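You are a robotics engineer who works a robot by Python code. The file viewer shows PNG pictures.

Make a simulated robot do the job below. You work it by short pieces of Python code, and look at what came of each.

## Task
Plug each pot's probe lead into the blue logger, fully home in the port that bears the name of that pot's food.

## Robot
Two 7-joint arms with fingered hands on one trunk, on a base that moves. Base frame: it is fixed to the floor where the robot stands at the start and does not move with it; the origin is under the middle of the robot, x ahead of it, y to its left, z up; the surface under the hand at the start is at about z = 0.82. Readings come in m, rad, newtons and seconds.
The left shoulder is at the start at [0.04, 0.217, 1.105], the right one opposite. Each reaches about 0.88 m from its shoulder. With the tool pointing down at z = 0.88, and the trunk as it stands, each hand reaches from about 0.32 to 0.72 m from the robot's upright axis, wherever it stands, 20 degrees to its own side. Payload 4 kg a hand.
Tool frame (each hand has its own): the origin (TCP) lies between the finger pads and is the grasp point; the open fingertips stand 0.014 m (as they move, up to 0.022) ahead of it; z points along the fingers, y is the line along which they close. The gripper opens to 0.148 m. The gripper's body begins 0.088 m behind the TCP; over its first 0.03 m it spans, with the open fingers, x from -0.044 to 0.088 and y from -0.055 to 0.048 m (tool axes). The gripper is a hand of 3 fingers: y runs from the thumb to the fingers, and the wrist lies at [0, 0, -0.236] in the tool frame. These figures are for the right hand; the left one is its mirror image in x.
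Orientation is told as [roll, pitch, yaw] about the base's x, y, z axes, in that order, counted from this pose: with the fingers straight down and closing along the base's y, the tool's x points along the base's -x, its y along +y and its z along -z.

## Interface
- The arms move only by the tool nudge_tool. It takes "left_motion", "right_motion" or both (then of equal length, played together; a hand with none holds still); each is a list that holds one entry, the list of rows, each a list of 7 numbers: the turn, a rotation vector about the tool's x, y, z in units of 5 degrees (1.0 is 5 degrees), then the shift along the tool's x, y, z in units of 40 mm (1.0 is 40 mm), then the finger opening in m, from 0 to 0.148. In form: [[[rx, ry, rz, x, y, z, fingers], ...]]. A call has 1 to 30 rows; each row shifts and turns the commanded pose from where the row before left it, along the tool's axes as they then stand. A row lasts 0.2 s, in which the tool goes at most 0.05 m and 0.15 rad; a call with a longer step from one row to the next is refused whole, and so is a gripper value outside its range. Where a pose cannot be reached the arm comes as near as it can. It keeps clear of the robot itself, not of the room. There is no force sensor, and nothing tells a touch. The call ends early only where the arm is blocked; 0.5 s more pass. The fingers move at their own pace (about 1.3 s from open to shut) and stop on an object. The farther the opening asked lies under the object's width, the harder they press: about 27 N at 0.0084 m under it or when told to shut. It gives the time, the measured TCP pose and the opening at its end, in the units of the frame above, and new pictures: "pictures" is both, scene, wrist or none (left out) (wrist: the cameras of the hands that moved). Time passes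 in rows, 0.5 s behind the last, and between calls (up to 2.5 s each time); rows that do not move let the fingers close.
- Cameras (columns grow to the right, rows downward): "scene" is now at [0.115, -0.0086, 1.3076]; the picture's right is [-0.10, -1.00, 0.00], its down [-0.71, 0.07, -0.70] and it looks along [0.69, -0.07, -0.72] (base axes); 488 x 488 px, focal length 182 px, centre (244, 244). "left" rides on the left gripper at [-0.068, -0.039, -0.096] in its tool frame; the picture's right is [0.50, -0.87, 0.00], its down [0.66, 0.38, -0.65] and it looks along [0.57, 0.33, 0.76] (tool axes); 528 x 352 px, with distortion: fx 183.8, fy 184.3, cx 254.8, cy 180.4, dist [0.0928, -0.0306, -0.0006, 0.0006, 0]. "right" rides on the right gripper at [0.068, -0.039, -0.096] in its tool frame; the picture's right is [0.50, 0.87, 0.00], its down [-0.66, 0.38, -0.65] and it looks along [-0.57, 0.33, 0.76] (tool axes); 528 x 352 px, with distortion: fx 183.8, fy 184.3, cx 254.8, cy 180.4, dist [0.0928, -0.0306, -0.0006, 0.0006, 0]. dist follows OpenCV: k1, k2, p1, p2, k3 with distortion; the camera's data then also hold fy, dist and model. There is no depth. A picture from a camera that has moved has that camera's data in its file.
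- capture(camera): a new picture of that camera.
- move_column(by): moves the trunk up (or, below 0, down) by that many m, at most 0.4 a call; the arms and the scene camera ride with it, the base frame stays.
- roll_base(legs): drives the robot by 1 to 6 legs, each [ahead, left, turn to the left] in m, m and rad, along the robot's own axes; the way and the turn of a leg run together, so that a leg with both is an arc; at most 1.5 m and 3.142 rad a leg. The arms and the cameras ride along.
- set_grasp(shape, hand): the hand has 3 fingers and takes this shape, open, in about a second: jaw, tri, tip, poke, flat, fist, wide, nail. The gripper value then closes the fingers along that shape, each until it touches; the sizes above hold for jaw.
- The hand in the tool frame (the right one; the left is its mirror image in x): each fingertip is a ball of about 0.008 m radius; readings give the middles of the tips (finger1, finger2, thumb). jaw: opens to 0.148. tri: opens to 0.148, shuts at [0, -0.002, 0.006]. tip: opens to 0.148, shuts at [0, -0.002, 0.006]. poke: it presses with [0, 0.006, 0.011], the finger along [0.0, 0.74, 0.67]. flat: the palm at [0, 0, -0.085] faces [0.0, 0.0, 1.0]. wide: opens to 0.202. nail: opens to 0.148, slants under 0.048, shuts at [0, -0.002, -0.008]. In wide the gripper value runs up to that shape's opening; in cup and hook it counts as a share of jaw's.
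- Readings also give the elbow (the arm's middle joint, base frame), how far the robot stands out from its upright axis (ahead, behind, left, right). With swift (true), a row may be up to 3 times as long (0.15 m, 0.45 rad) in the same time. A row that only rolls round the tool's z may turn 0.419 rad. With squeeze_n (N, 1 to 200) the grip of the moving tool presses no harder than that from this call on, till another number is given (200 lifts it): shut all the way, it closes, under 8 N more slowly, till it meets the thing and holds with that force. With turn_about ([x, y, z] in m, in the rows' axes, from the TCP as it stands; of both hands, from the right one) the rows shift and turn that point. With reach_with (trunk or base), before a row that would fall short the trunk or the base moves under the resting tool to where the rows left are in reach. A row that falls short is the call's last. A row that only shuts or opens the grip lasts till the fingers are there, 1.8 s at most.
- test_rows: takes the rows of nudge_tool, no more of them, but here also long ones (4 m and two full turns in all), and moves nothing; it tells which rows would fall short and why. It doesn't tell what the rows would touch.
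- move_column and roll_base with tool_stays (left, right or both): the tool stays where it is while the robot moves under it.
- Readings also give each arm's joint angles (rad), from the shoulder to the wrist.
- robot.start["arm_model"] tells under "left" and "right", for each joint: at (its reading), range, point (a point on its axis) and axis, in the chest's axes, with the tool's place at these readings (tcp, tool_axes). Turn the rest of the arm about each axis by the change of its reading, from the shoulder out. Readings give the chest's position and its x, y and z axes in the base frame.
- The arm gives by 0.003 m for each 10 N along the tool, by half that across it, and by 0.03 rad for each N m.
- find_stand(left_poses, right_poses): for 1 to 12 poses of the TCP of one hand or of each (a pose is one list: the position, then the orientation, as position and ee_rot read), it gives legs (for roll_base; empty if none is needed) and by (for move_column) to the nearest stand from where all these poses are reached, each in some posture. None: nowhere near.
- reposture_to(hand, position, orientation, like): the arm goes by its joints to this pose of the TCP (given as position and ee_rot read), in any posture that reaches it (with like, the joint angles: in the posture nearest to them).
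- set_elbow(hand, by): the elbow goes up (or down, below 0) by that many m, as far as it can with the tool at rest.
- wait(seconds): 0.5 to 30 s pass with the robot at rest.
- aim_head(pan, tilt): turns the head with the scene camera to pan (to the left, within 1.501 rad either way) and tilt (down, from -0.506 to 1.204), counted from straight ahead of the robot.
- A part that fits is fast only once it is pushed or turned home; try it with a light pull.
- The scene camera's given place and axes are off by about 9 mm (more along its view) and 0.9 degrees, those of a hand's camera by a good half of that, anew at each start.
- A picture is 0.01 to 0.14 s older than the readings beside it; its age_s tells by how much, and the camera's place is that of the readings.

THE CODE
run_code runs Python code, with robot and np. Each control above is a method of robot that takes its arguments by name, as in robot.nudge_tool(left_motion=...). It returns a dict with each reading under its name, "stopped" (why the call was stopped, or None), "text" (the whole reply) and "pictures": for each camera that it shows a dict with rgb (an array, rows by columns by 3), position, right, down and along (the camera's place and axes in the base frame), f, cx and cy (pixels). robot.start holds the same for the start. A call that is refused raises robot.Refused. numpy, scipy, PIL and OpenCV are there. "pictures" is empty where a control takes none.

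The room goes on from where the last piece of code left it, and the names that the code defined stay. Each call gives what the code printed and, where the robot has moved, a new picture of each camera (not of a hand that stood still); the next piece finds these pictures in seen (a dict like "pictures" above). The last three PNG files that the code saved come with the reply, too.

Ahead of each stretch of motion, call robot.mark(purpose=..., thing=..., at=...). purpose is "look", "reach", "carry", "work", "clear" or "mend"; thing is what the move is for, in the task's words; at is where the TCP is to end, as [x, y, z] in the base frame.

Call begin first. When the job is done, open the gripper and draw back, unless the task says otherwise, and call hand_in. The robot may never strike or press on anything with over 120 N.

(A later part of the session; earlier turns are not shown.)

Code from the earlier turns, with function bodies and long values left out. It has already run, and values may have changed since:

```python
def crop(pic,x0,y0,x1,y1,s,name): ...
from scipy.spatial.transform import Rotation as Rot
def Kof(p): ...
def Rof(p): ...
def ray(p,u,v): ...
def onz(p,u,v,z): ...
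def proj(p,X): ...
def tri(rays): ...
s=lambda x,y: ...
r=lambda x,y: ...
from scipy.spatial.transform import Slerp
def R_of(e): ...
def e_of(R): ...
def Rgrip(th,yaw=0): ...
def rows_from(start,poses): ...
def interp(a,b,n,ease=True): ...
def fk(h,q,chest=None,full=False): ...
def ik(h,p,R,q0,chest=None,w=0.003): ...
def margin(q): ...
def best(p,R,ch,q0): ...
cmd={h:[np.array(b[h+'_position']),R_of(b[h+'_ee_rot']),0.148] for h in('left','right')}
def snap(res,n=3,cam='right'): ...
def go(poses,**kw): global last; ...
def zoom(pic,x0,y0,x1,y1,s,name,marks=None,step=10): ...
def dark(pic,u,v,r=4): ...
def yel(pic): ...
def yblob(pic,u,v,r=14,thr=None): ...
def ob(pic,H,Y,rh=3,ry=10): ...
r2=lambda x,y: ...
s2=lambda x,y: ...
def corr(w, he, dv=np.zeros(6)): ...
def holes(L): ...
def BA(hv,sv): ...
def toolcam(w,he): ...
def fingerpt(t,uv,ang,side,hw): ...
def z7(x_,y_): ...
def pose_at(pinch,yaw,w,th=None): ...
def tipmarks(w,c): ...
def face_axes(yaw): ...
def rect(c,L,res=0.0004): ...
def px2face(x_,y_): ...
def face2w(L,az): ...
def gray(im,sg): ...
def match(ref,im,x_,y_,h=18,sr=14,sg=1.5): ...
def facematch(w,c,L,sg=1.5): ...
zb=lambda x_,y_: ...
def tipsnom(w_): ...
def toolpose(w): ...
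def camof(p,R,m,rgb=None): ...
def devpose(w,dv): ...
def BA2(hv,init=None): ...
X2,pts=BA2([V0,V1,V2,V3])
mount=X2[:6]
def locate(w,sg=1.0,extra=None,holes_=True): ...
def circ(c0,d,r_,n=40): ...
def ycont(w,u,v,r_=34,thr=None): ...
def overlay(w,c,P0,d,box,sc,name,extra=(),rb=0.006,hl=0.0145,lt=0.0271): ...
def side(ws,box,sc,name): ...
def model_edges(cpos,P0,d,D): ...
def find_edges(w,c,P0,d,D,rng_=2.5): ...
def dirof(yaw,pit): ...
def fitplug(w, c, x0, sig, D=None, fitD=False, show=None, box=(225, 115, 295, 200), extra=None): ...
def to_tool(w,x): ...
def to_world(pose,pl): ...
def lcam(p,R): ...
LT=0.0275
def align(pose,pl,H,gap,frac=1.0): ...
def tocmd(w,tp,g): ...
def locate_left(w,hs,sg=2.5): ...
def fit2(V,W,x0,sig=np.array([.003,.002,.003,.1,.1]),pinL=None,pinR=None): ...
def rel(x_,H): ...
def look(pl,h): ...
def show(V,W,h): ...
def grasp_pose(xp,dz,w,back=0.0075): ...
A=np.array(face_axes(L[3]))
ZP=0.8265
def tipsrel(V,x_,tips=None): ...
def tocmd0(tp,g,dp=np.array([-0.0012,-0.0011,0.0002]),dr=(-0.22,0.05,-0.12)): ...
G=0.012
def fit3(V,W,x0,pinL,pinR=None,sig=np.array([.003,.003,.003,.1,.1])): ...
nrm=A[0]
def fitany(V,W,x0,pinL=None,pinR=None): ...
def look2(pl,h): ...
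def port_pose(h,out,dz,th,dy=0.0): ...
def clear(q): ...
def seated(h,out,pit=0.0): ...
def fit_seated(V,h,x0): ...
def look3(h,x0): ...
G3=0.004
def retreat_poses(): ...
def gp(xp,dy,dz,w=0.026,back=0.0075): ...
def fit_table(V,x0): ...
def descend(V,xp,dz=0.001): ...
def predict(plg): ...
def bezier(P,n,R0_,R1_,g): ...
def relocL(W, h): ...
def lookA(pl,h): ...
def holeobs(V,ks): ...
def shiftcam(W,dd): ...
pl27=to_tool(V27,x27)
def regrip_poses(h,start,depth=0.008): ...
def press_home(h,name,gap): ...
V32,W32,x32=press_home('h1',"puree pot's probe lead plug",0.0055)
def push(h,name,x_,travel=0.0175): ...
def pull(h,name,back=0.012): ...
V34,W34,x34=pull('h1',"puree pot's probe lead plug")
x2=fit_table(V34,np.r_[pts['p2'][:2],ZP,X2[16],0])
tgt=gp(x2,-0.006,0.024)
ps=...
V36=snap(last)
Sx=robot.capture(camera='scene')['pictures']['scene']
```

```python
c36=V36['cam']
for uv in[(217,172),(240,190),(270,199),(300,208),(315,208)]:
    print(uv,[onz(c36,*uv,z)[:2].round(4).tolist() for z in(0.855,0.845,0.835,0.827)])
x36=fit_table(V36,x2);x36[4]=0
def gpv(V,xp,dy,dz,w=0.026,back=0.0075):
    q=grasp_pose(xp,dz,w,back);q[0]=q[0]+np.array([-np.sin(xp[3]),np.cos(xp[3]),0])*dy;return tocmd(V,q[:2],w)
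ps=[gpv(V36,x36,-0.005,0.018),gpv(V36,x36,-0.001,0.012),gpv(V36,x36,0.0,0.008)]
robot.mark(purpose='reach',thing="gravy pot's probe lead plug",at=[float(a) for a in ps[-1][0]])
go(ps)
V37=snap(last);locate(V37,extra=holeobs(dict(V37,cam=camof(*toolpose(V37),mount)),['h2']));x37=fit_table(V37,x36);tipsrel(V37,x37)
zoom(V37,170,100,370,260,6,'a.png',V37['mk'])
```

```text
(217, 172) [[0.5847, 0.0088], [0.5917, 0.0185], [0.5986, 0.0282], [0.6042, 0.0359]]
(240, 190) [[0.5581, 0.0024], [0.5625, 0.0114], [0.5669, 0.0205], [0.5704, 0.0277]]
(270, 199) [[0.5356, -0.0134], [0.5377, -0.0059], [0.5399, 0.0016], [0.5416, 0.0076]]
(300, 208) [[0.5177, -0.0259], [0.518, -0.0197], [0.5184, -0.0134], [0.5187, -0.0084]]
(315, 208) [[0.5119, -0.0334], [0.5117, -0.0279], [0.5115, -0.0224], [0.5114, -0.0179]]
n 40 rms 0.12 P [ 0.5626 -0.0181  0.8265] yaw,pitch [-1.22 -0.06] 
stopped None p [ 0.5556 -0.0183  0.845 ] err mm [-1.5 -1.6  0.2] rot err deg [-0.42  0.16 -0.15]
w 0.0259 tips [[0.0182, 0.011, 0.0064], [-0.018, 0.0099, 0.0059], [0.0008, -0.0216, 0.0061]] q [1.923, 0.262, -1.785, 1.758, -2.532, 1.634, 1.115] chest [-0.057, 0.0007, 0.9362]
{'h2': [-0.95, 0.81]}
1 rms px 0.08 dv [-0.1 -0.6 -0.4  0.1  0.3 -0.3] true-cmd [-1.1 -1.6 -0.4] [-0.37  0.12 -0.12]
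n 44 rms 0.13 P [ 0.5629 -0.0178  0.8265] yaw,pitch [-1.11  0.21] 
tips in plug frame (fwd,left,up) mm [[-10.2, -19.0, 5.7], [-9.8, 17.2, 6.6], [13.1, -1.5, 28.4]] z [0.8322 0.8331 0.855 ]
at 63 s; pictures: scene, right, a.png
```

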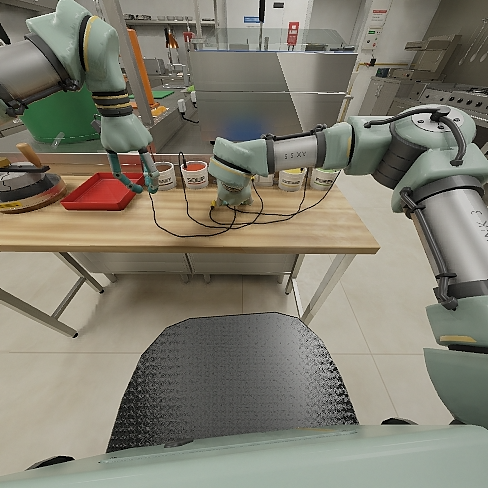

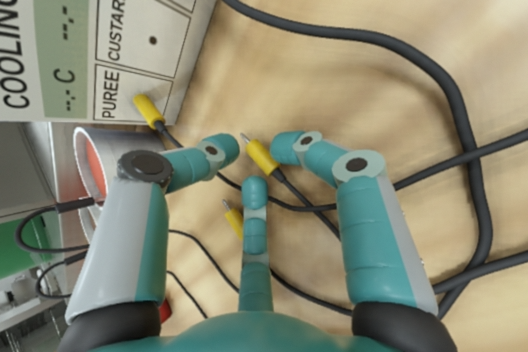

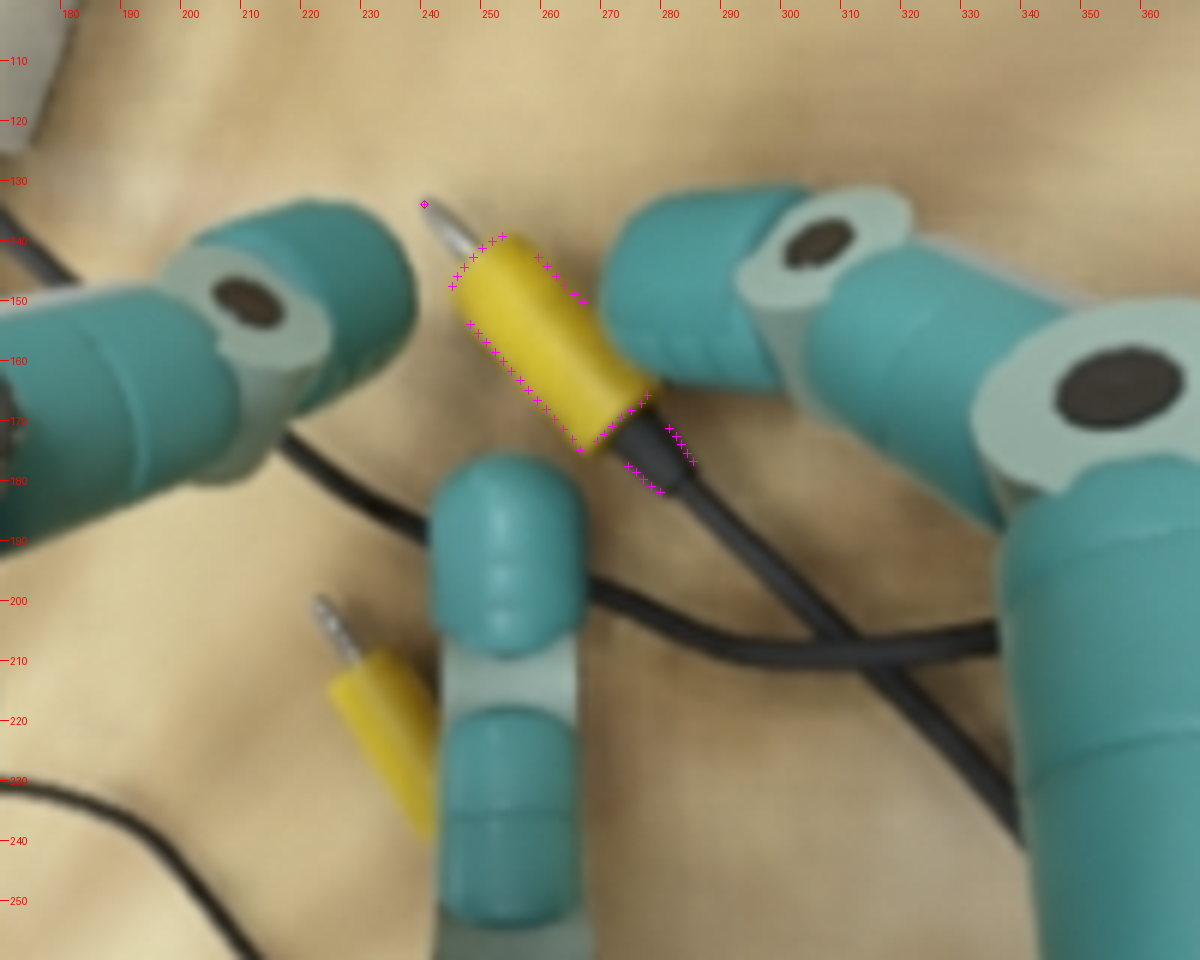

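```python
def descend(V,xp,dz=0.001,back=0.007):
    g=grasp_pose(xp,dz,0.021,back);tgt=tocmd(V,g[:2],0.021)
    ps=interp(cmd['right'],tgt,3)
    ps[0][2]=0.026;ps[1][2]=0.021;ps[2][2]=0.021
    return ps
x37[4]=0
ps=descend(V37,x37,dz=0.0005)
robot.mark(purpose='reach',thing="gravy pot's probe lead plug",at=[float(a) for a in ps[-1][0]])
go(ps)
V38=snap(last);locate(V38,extra=holeobs(dict(V38,cam=camof(*toolpose(V38),mount)),['h2']));x38=fit_table(V38,x37);tipsrel(V38,x38)
zoom(V38,200,100,320,220,8,'a.png',V38['mk'])
```

```text
stopped None p [ 0.5558 -0.0165  0.8375] err mm [-2.4 -0.5  0.5] rot err deg [-0.14 -0.06 -0.09]
w 0.0205 tips [[0.0153, 0.0075, 0.0054], [-0.0154, 0.0077, 0.0053], [0.0008, -0.0194, 0.006]] q [1.908, 0.265, -1.785, 1.759, -2.548, 1.625, 1.129] chest [-0.0575, 0.0007, 0.9363]
{'h2': [-0.03, 1.47]}
1 rms px 0.05 dv [ 0.2 -0.7  0.   0.1  0.  -0.3] true-cmd [-1.2 -1.2  0.6] [-0.13 -0.05 -0.11]
n 34 rms 0.13 P [ 0.563  -0.0169  0.8265] yaw,pitch [-0.5  -0.17] 
tips in plug frame (fwd,left,up) mm [[-7.8, -15.6, 1.9], [-7.7, 15.1, 2.0], [12.0, -1.4, 20.4]] z [0.8285 0.8285 0.8468]
at 64 s; pictures: scene, right, a.png
```

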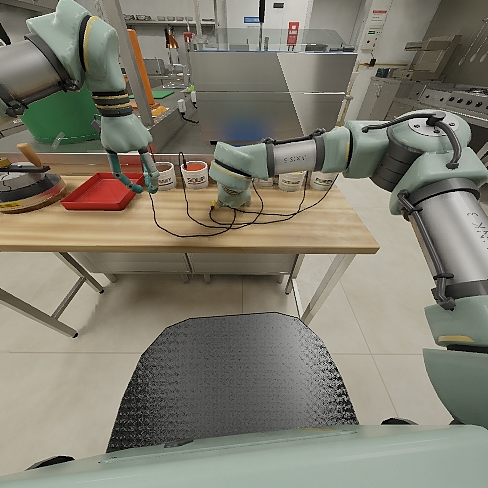

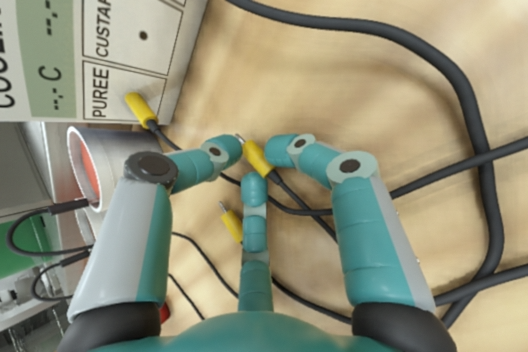

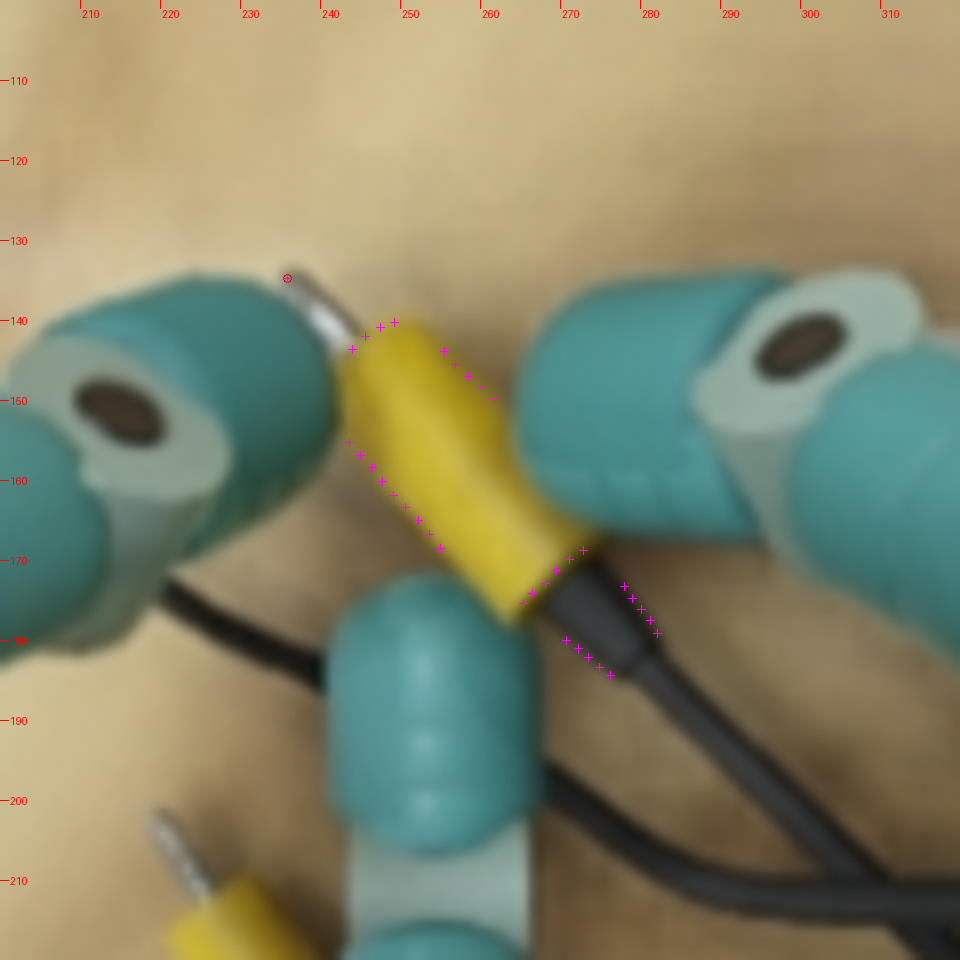

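```python
pl38=to_tool(V38,x38);plp=predict(pl38);print(pl38,plp,pl27)
p0,Rc,_=cmd['right']
tgt=tocmd0(align(V38['pose'],plp,pts['h4'],0.007),G,dp=np.array([-0.0012,-0.0006,0.0004]))
up1=p0+[0,0,0.005];up2=p0+[0.001,-0.002,0.014]
ps=[[p0,Rc,G],[p0,Rc,G],[up1,Rc,G],[up2,Rc,G]]+bezier([up2,up2+[0.004,-0.02,0.05],np.array([0.55,-0.14,tgt[0][2]+0.018]),tgt[0]],12,Rc,tgt[1],G)
for q in ps: print((q[0]+q[1]@plp[0]).round(3),end=' ')
tr=robot.test_rows(right_motion=[rows_from(cmd['right'],ps)])['text'];print(tr)
robot.mark(purpose='carry',thing="gravy pot's probe lead plug to the GRAVY port",at=[float(a) for a in tgt[0]])
go(ps,squeeze_n=6)
FREE=['h2','h4']
V39,W39,x39=lookA(plp,'h4')
```

```text
(array([-0.0004,  0.0034,  0.0122]), array([-0.0105, -0.7153,  0.6988])) (array([-0.0007,  0.0009,  0.0121]), array([ 0.006 , -0.7372,  0.6757])) (array([-0.0017,  0.0007,  0.0142]), array([ 0.0202, -0.7298,  0.6834]))
[ 0.566 -0.015  0.828] [ 0.566 -0.015  0.828] [ 0.566 -0.015  0.833] [ 0.567 -0.017  0.842] [ 0.567 -0.021  0.849] [ 0.568 -0.028  0.858] [ 0.568 -0.039  0.865] [ 0.569 -0.052  0.871] [ 0.57  -0.068  0.875] [ 0.572 -0.085  0.876] [ 0.577 -0.1    0.875] [ 0.584 -0.113  0.873] [ 0.593 -0.123  0.87 ] [ 0.604 -0.128  0.866] [ 0.615 -0.13   0.862] [ 0.626 -0.129  0.859] every row is in reach
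right fingertips at the last pose, as now bent (base frame): [[0.613, -0.145, 0.86], [0.615, -0.115, 0.86], [0.635, -0.131, 0.877]]
stopped None p [ 0.6157 -0.1307  0.8677] err mm [-2.5 -1.5 -1.2] rot err deg [-0.25 -0.24 -0.1 ]
w 0.0146 tips [[0.0123, 0.0044, 0.0034], [-0.012, 0.0041, 0.0041], [0.0007, -0.0091, 0.003]] q [1.916, 0.468, -1.759, 1.606, -2.424, 1.511, 0.862] chest [-0.0573, -0.0005, 0.9356]
8 rms px 0.06 dv [-0.9  0.   0.4 -0.2 -0.2  0.2] true-cmd [-1.9 -1.  -0.4] [-0.27 -0.19 -0.07]
left shift [[-0.27, -0.05], [-0.12, 0.21]]
rigid: tip (in,left,up) mm [-7.6 -0.5 -0.6]  body front [-21.   -0.5  -0.7] yaw err 0.1 pitch 0.2
n 19 rms 0.09 P [ 0.6243 -0.1299  0.8585] yaw,pitch [-7.26  1.51] 
tip (in,left,up) mm [-7.2 -1.7 -0.5]  body front [-20.6  -1.   -0.9] yaw err -2.8 pitch 1.5
tips in plug frame (fwd,left,up) mm [[-8.0, -13.6, 4.7], [-8.7, 10.7, 4.5], [1.2, -1.6, 14.0]] z [0.863  0.8628 0.8725]
at 70 s; pictures: scene, right, a.png, b.png
```

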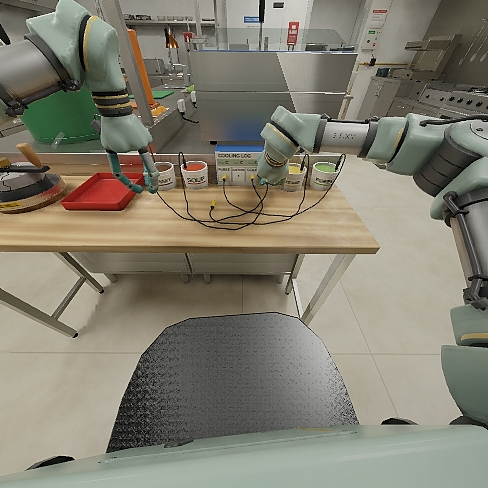

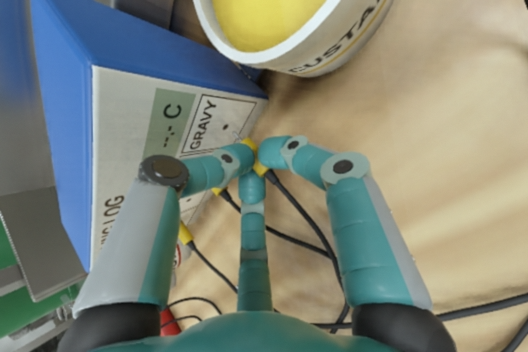

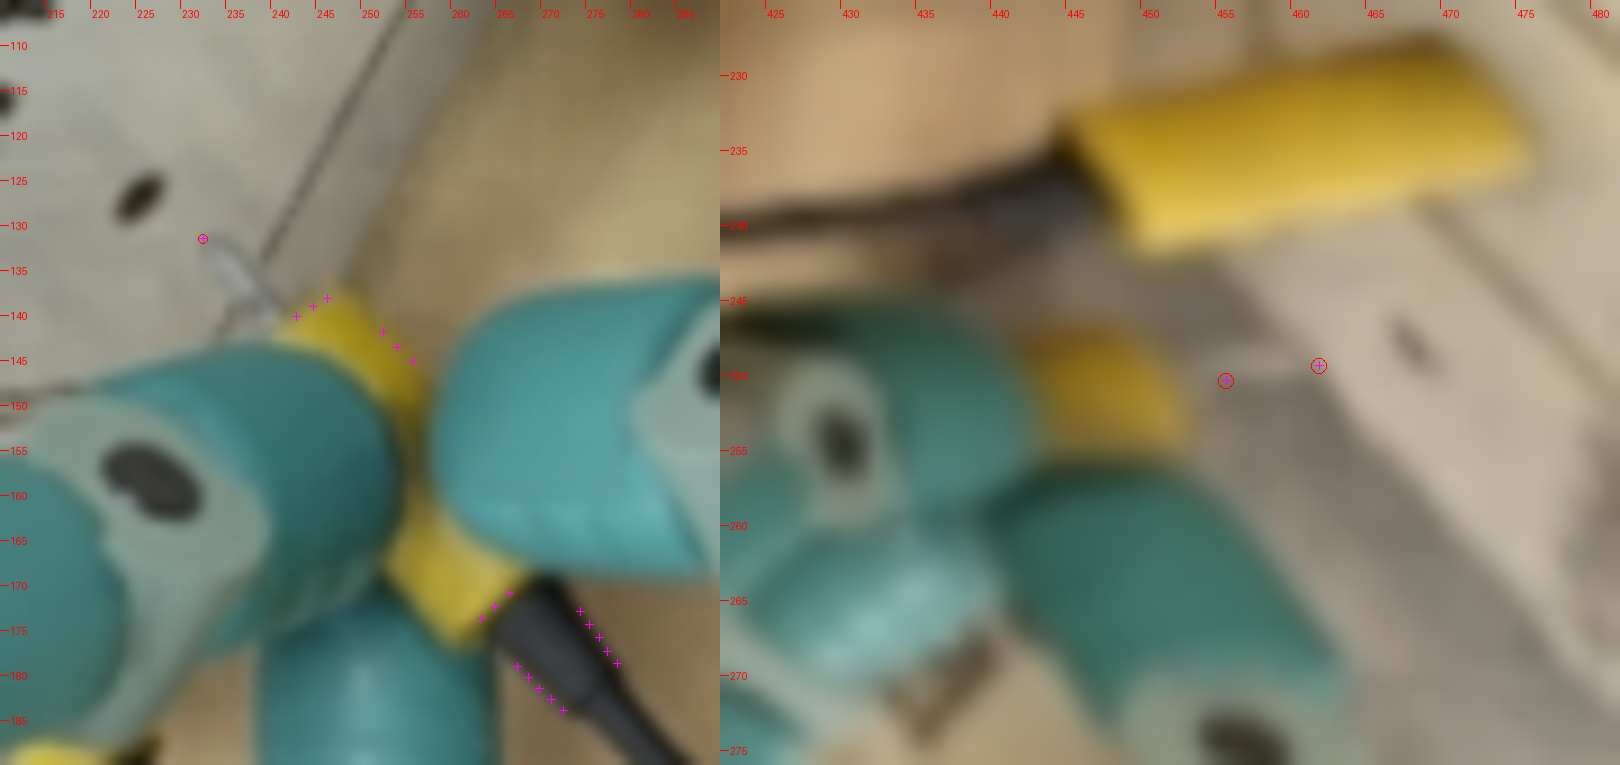

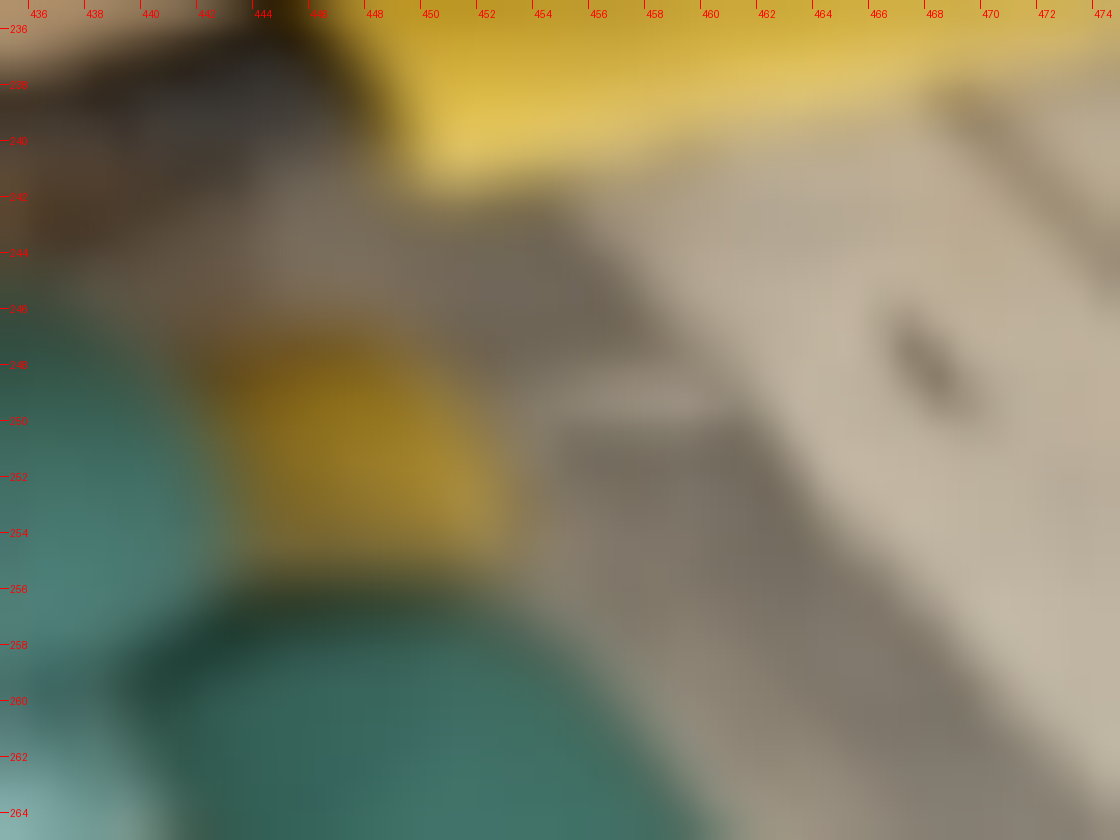

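```python
locate(V39,extra=holeobs(V39,['h4']))
shiftcam(W39,[-0.15,0.15])
x39=fit3(V39,W39,x39,pinL=[(448,251.3),(456,250.0),(460,249.4)],pinR=[(234.3,133.7),(238.3,138.5)]);rel(x39,pts['h4']);tipsrel(V39,x39)
pl39=to_tool(V39,x39)
a1=tocmd(V39,align(V39['pose'],pl39,pts['h4'],0.003,0.4),G)
a2=tocmd(V39,align(V39['pose'],pl39,pts['h4'],-0.0018,0.4),G)
print(A@(a2[0]-cmd['right'][0])*1e3)
robot.mark(purpose='work',thing="gravy pot's probe lead plug into the GRAVY port",at=[float(a) for a in a2[0]])
go(interp(cmd['right'],a1,2,False)+interp(a1,a2,2,False))
V40,W40,x40=lookA(pl39,'h4')
```

```text
{'h4': [0.11, -0.01]}
9 rms px 0.06 dv [-0.9  0.   0.4 -0.1 -0.2  0.2] true-cmd [-1.9 -1.  -0.4] [-0.27 -0.2  -0.07]
n [19, 0] rms 0.32 P [ 0.6248 -0.1294  0.8578] yaw,pitch [-7.7  2.3]
tip (in,left,up) mm [-6.8 -1.4 -0.9]  body front [-20.2  -0.7  -1.4] yaw err -3.2 pitch 2.3
tips in plug frame (fwd,left,up) mm [[-8.2, -14.2, 5.5], [-9.1, 10.1, 5.4], [1.1, -2.0, 14.7]] z [0.863  0.8628 0.8725]
[8.796  0.6125 1.4461]
stopped None p [ 0.625  -0.1295  0.8698] err mm [-2.  -0.3 -0.6] rot err deg [-0.3   0.22 -0.33]
w 0.0146 tips [[0.0123, 0.0044, 0.0034], [-0.012, 0.0041, 0.0041], [0.0007, -0.0091, 0.003]] q [1.909, 0.454, -1.747, 1.543, -2.379, 1.492, 0.799] chest [-0.0572, -0.0005, 0.9356]
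7 rms px 0.06 dv [-0.9  0.3  0.2 -0.2 -0.   0. ] true-cmd [-1.9  0.1 -0.1] [-0.26  0.18 -0.3 ]
left shift [[-0.16, -0.04], [-1.37, -0.25]]
rigid: tip (in,left,up) mm [1.6 0.9 0. ]  body front [-11.8   1.4  -0.2] yaw err -2.1 pitch 1.0
n 19 rms 0.08 P [ 0.633  -0.1286  0.8595] yaw,pitch [-7.04  0.56] 
tip (in,left,up) mm [1.4 0.4 0. ]  body front [-12.    1.   -0.1] yaw err -2.6 pitch 0.6
tips in plug frame (fwd,left,up) mm [[-7.9, -13.9, 5.3], [-8.9, 10.4, 5.1], [1.2, -1.7, 14.5]] z [0.8647 0.8645 0.874 ]
at 71 s; pictures: scene, right, a.png, b.png
```

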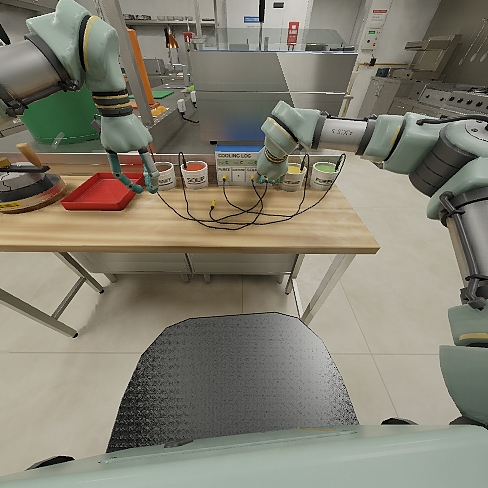

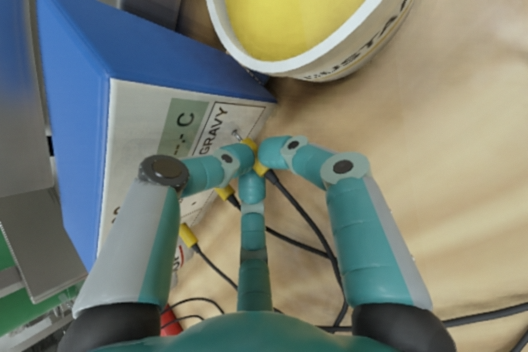

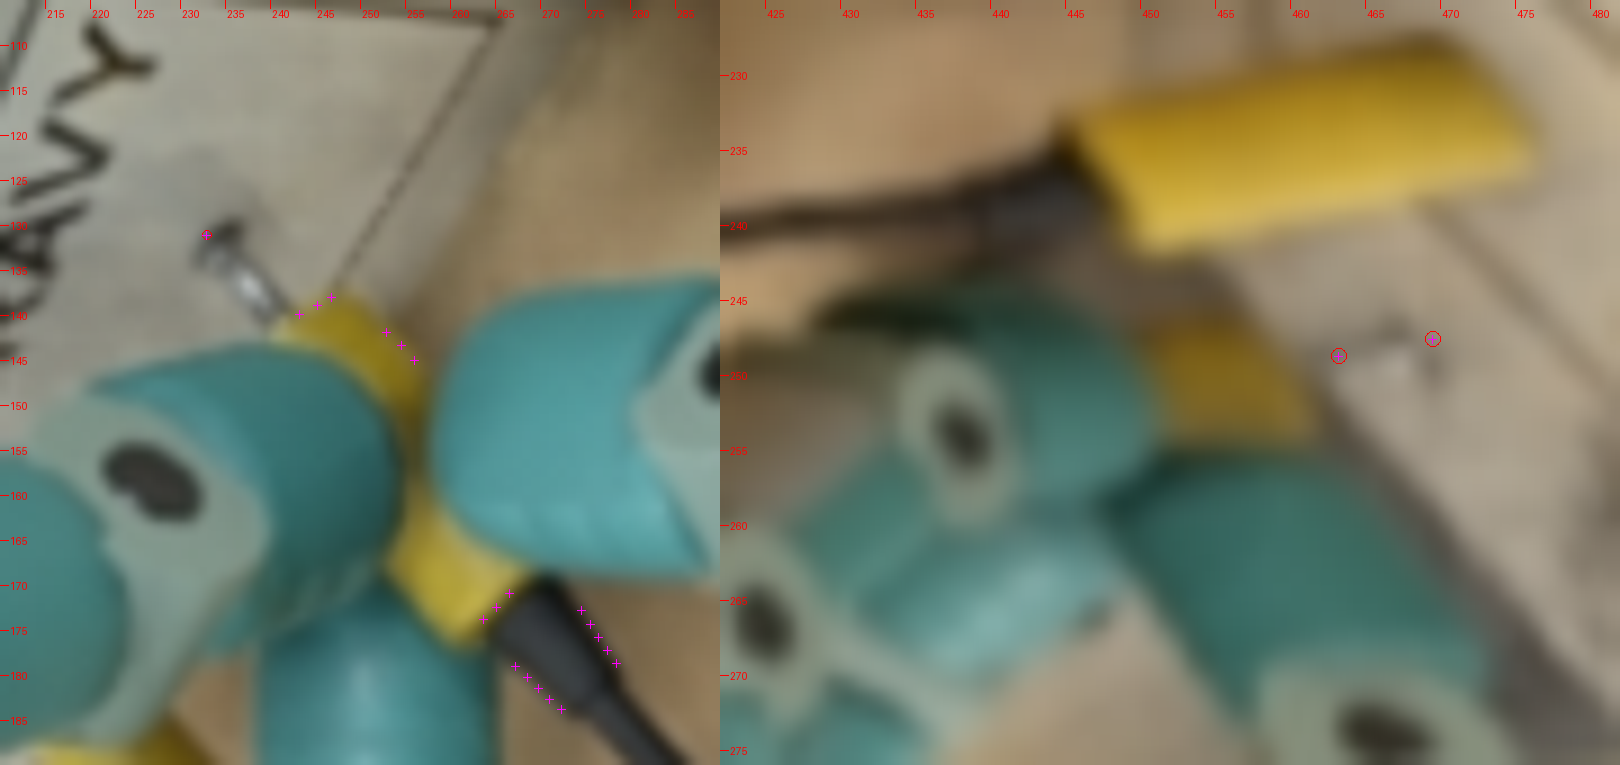

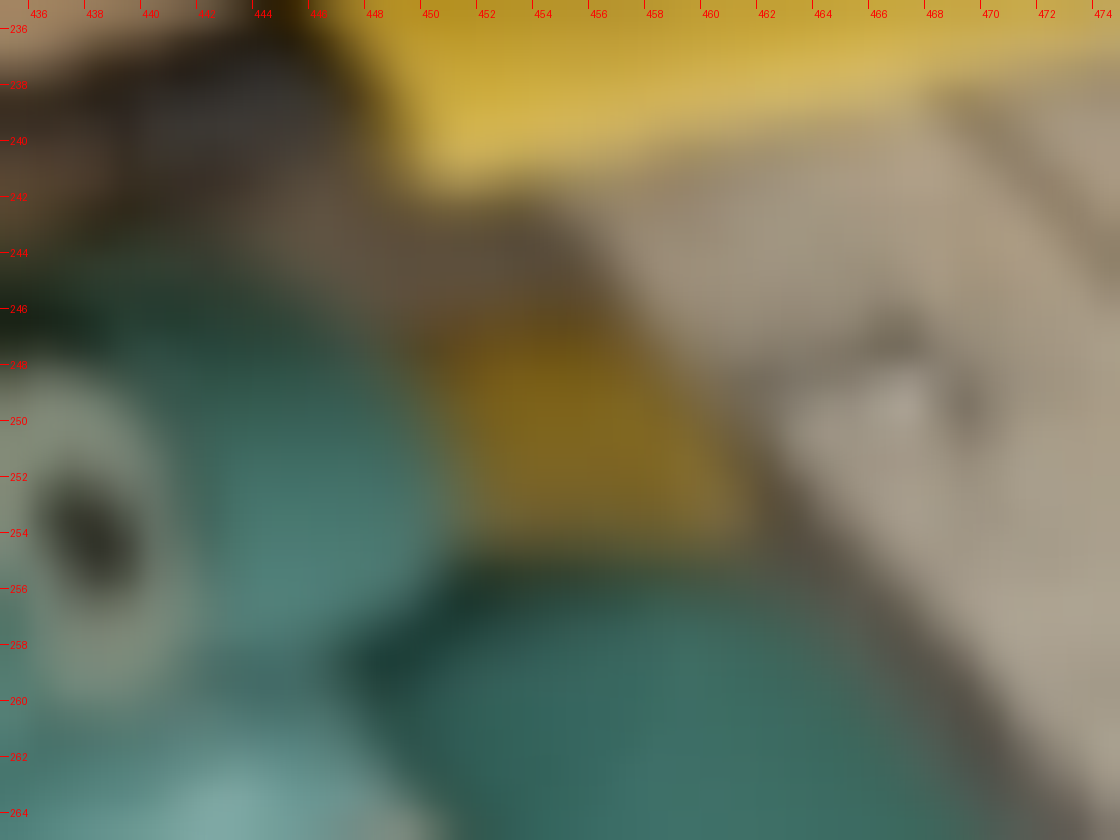

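```python
def slide_in(h,name,travel,adj):
    p0,Rc,_=cmd['right'];ps=[[p0+nrm*travel*t+adj*min(1,t*2+.2),Rc,G] for t in(0.15,0.45,0.75,1.0)]
    robot.mark(purpose='work',thing=name,at=[float(a) for a in ps[-1][0]])
    go(ps);return look3(h,seated(h,0.0055))
V41,W41,x41=slide_in('h4',"gravy pot's probe lead plug into the GRAVY port",0.0098,-A[1]*0.0014+A[2]*0.0005)
```

```text
stopped None p [ 0.6351 -0.1323  0.8715] err mm [-1.6 -0.9  0.6] rot err deg [-0.19  0.04 -0.27]
w 0.0146 tips [[0.0101, 0.005, 0.0047], [-0.0105, 0.0038, 0.0043], [0.0007, -0.0091, 0.003]] q [1.901, 0.443, -1.742, 1.492, -2.365, 1.475, 0.766] chest [-0.0576, -0.0004, 0.9356]
5 rms px 0.15 dv [-0.4  0.4 -0.1 -0.4  0.  -0.1] true-cmd [-1.3 -0.1  0.8] [-0.26  0.05 -0.22]
n 21 rms 0.25 P [ 0.635  -0.1311  0.8586] yaw,pitch [-2.74  2.74] 
tip (in,left,up) mm [3.5 0.1 0.1]  body front [-9.9 -0.3 -0.5] yaw err 1.7 pitch 2.7
tips in plug frame (fwd,left,up) mm [[0.1, -10.5, 6.2], [0.9, 10.1, 7.3], [10.0, -1.2, 16.4]] z [0.8648 0.8659 0.8754]
at 72 s; pictures: scene, right, a.png
```

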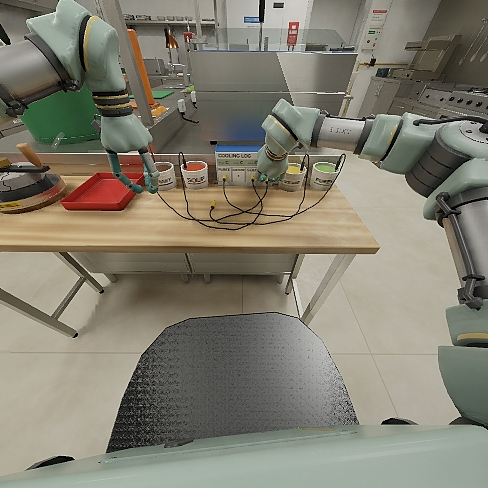

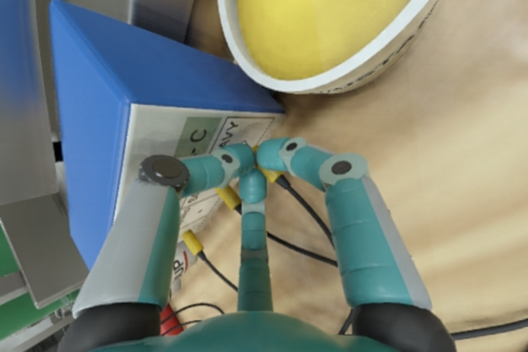

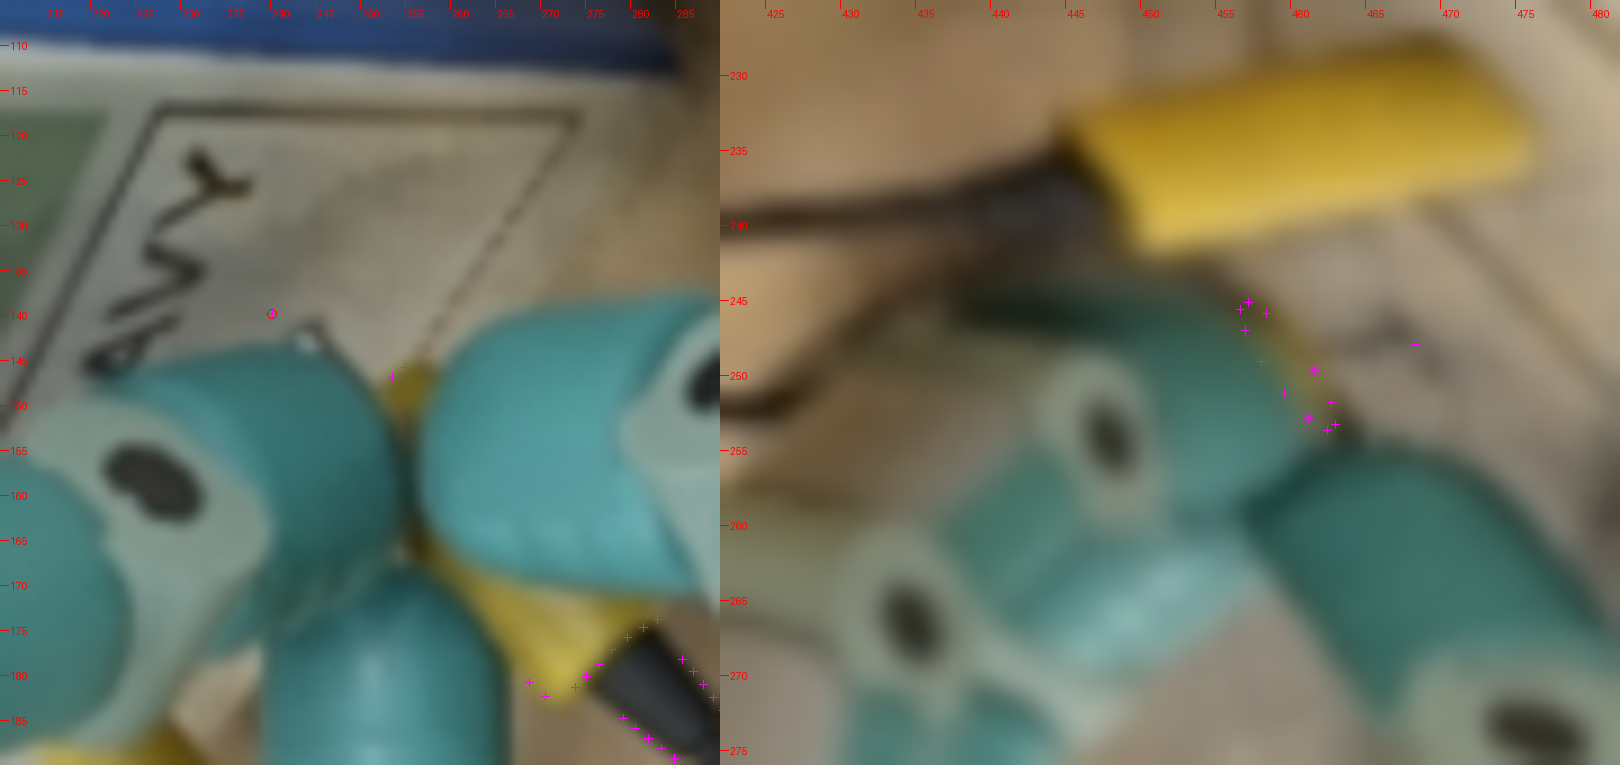

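```python
hh='h4'
tgt=tocmd0(port_pose('h4',LT-0.0035+0.0092,-0.006,52,dy=-0.001),0.024,dp=np.array([-0.001,-0.0004,0.0005]))
p0,Rc,_=cmd['right'];sl=Slerp([0,1],Rot.from_matrix([Rc,tgt[1]]))
q1=[p0-nrm*0.003,Rc,0.019];q2=[p0-nrm*0.008+[0,0,-0.002],sl(0.3).as_matrix(),0.024]
ps=[q1,q2]+interp(q2,tgt,2,False)
for q in[cmd['right']]+ps: print(clear(q))
robot.mark(purpose='work',thing="gravy pot's probe lead plug: firmer hold to press it home",at=[float(a) for a in ps[-1][0]])
go(ps)
V42,W42,x42=look3('h4',seated('h4',0.0099,0.12))
```

```text
[[-24.3, -14.0, 2.0], [-25.0, 10.3, 2.2], [-8.9, -1.5, 16.1]]
[[-28.5, -17.0, 0.8], [-29.4, 13.3, 1.1], [-9.3, -1.4, 18.4]]
[[-33.9, -19.2, -2.2], [-34.6, 15.5, -1.9], [-13.0, -1.5, 19.1]]
[[-34.4, -19.0, -5.3], [-34.8, 15.7, -5.1], [-14.7, -1.5, 17.2]]
[[-34.9, -18.8, -8.3], [-34.9, 15.8, -8.2], [-16.4, -1.5, 15.4]]
stopped None p [ 0.6255 -0.1316  0.8648] err mm [-1.1 -1.4  1.9] rot err deg [-0.26  0.32  0.08]
w 0.0241 tips [[0.0169, 0.0098, 0.0066], [-0.0179, 0.0101, 0.0069], [-0.0005, -0.0206, 0.0059]] q [1.901, 0.483, -1.815, 1.703, -2.625, 1.468, 1.037] chest [-0.0569, -0.0001, 0.9352]
6 rms px 0.07 dv [-0.8  0.1 -0.  -0.3  0.1 -0. ] true-cmd [-1.5 -0.8  0.6] [-0.29  0.31  0.14]
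n 37 rms 0.17 P [ 0.6356 -0.1301  0.8576] yaw,pitch [-5.04  5.42] 
tip (in,left,up) mm [3.9 0.1 0.4]  body front [-9.4  0.2 -0.9] yaw err -0.6 pitch 5.4
tips in plug frame (fwd,left,up) mm [[-11.4, -18.9, -4.8], [-11.9, 15.9, -5.2], [8.8, -1.2, 17.7]] z [0.8518 0.8513 0.8761]
at 74 s; pictures: scene, right, a.png
```

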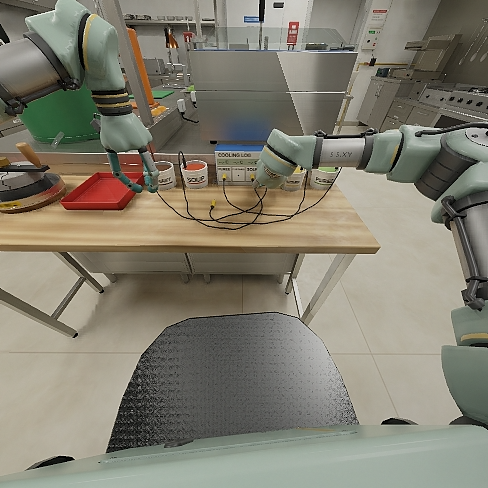

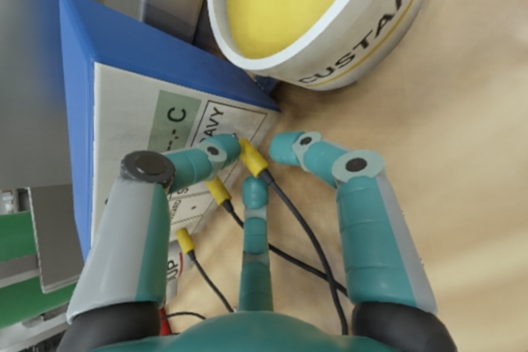

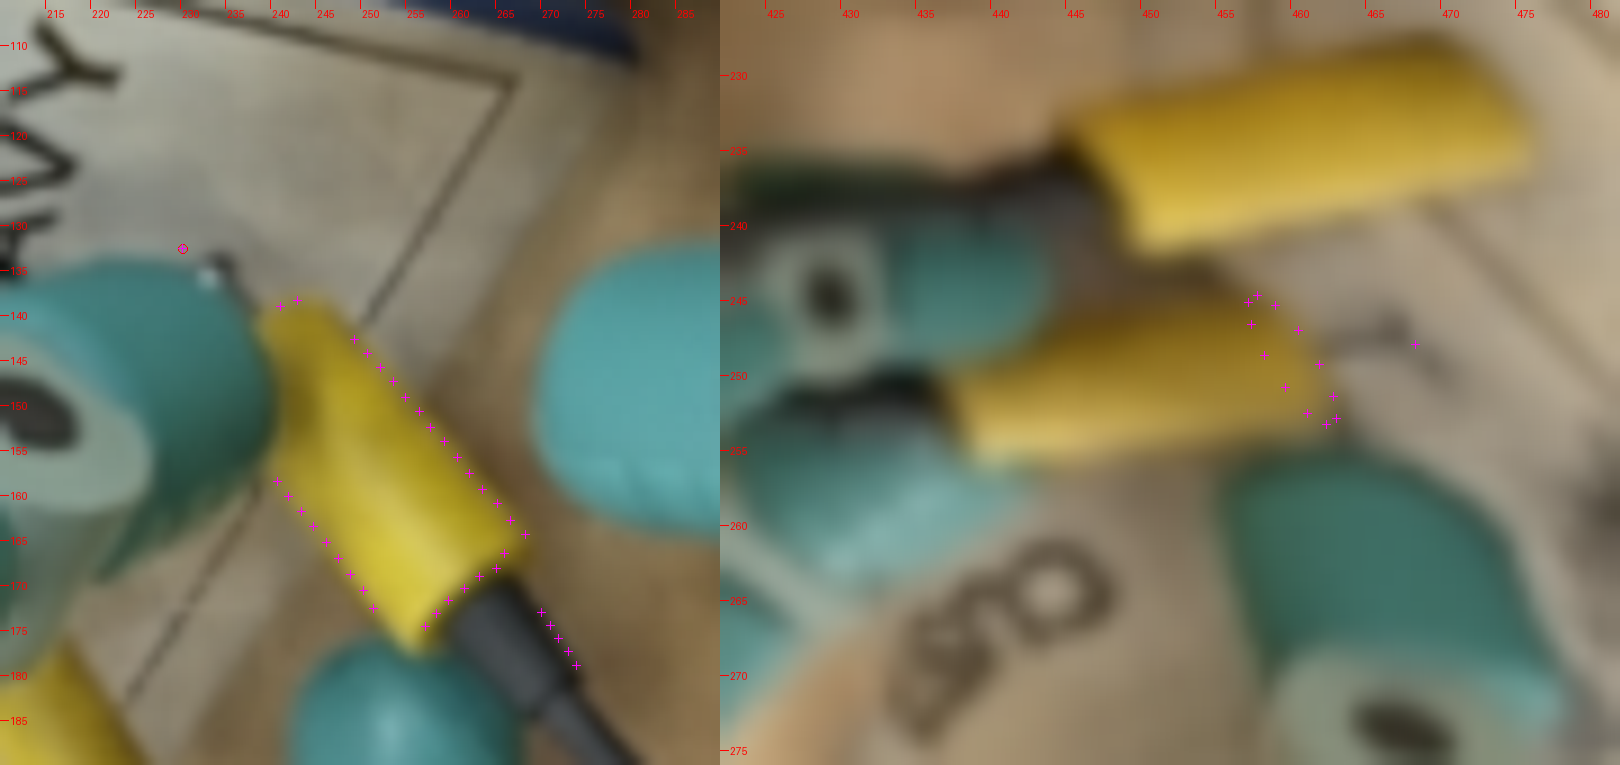

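```python
p0,Rc,_=cmd['right'];p1=p0+A[2]*0.0008+A[1]*0.0002
robot.mark(purpose='work',thing="gravy pot's probe lead plug: firmer hold to press it home",at=[float(a) for a in p1])
go([[p1,Rc,0.024],[p1,Rc,G3]],squeeze_n=22)
V43,W43,x43=look3('h4',seated('h4',0.0094,0.06))
```

```text
stopped None p [ 0.6259 -0.1308  0.8634] err mm [-0.8 -0.8 -0.3] rot err deg [-0.33  0.09  0.07]
w 0.0121 tips [[0.0107, 0.0049, 0.0045], [-0.0114, 0.0062, 0.0058], [0.0002, -0.0108, 0.005]] q [1.901, 0.482, -1.815, 1.702, -2.627, 1.468, 1.037] chest [-0.0569, -0.0, 0.9352]
7 rms px 0.07 dv [-0.4 -0.2  0.7 -0.4 -0.   0.3] true-cmd [-0.8 -0.6  0.5] [-0.36  0.13  0.17]
n 16 rms 0.14 P [ 0.6356 -0.1298  0.8579] yaw,pitch [-5.76  4.7 ] 
tip (in,left,up) mm [ 3.9 -0.   0.4]  body front [-9.4  0.3 -0.7] yaw err -1.3 pitch 4.7
tips in plug frame (fwd,left,up) mm [[-8.7, -12.5, 0.4], [-9.3, 9.6, -1.4], [2.0, -1.6, 11.6]] z [0.8577 0.8558 0.8697]
at 75 s; pictures: scene, right, a.png
```

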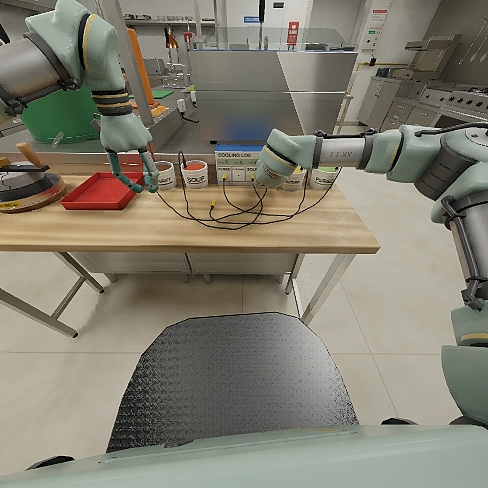

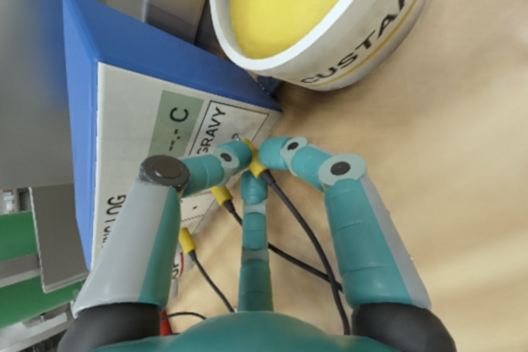

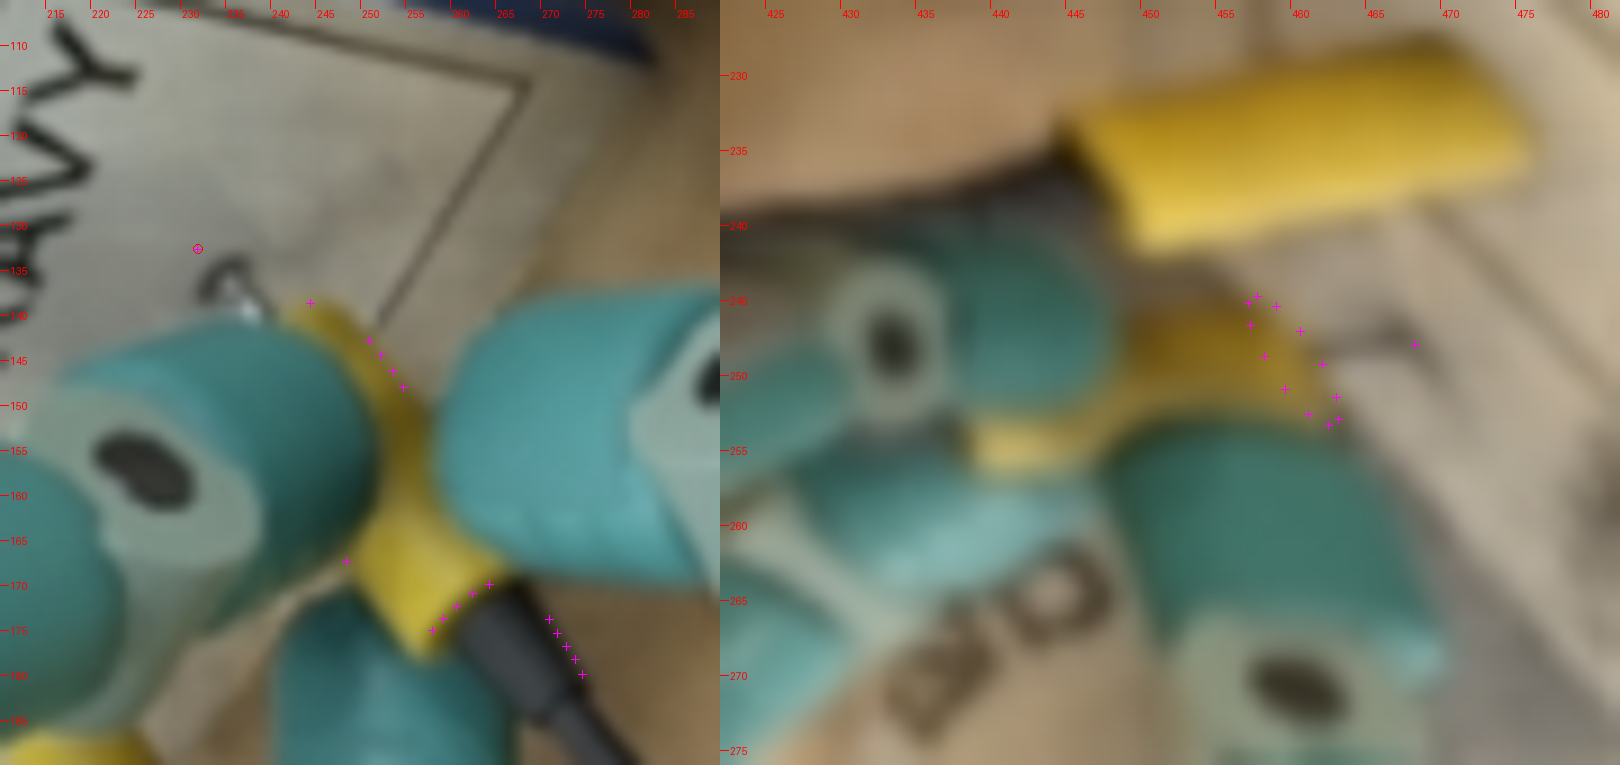

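```python
def push2(h,name,x_):
    gap=(pts[h]-x_[:3]-dirof(*x_[3:])*0.0141)@A[0];travel=gap+0.012
    d=dirof(*x_[3:]);rv=np.cross(d,nrm)*0.65;p0,Rc,_=cmd['right'];ps=[]
    for t in(0.08,0.25,0.45,0.64,0.8,0.92,1.0):
        k=min(1,t*5);Rr=Rot.from_rotvec(rv*k).as_matrix()
        ps.append([pts[h]+Rr@(p0-pts[h])+nrm*travel*t+A[2]*0.0009*k-A[1]*0.001*t,Rr@Rc,G3])
    print('gap',gap,'move',A@(ps[-1][0]-p0)*1e3)
    robot.mark(purpose='work',thing=name+": press home",at=[float(a) for a in ps[-1][0]])
    go(ps);return look3(h,seated(h,0.001))
V44,W44,x44=push2('h4',"gravy pot's probe lead plug",x43)
```

```text
gap 0.009410843035095649 move [21.6728 -1.4678  2.6169]
stopped None p [ 0.6387 -0.1309  0.8678] err mm [-9.4  2.3  1.5] rot err deg [-0.18  0.29 -0.17]
w 0.0108 tips [[0.0101, 0.0074, 0.0042], [-0.0121, 0.0084, 0.0047], [-0.0005, -0.007, 0.0027]] q [1.892, 0.459, -1.787, 1.58, -2.515, 1.428, 0.923] chest [-0.06, 0.0006, 0.9346]
5 rms px 0.16 dv [-2.1  0.3  0.7 -0.6  0.2 -0.1] true-cmd [-8.6  1.4  2.1] [-0.26  0.34 -0.11]
n 17 rms 0.16 P [ 0.6456 -0.1308  0.8594] yaw,pitch [-5.91  1.89] 
tip (in,left,up) mm [14.1 -0.3  0.5]  body front [0.7 0.  0.1] yaw err -1.4 pitch 1.9
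tips in plug frame (fwd,left,up) mm [[-7.3, -11.8, 1.0], [-8.4, 10.4, -0.1], [1.1, -0.8, 12.5]] z [0.8601 0.859  0.8719]
at 77 s; pictures: scene, right, a.png
```

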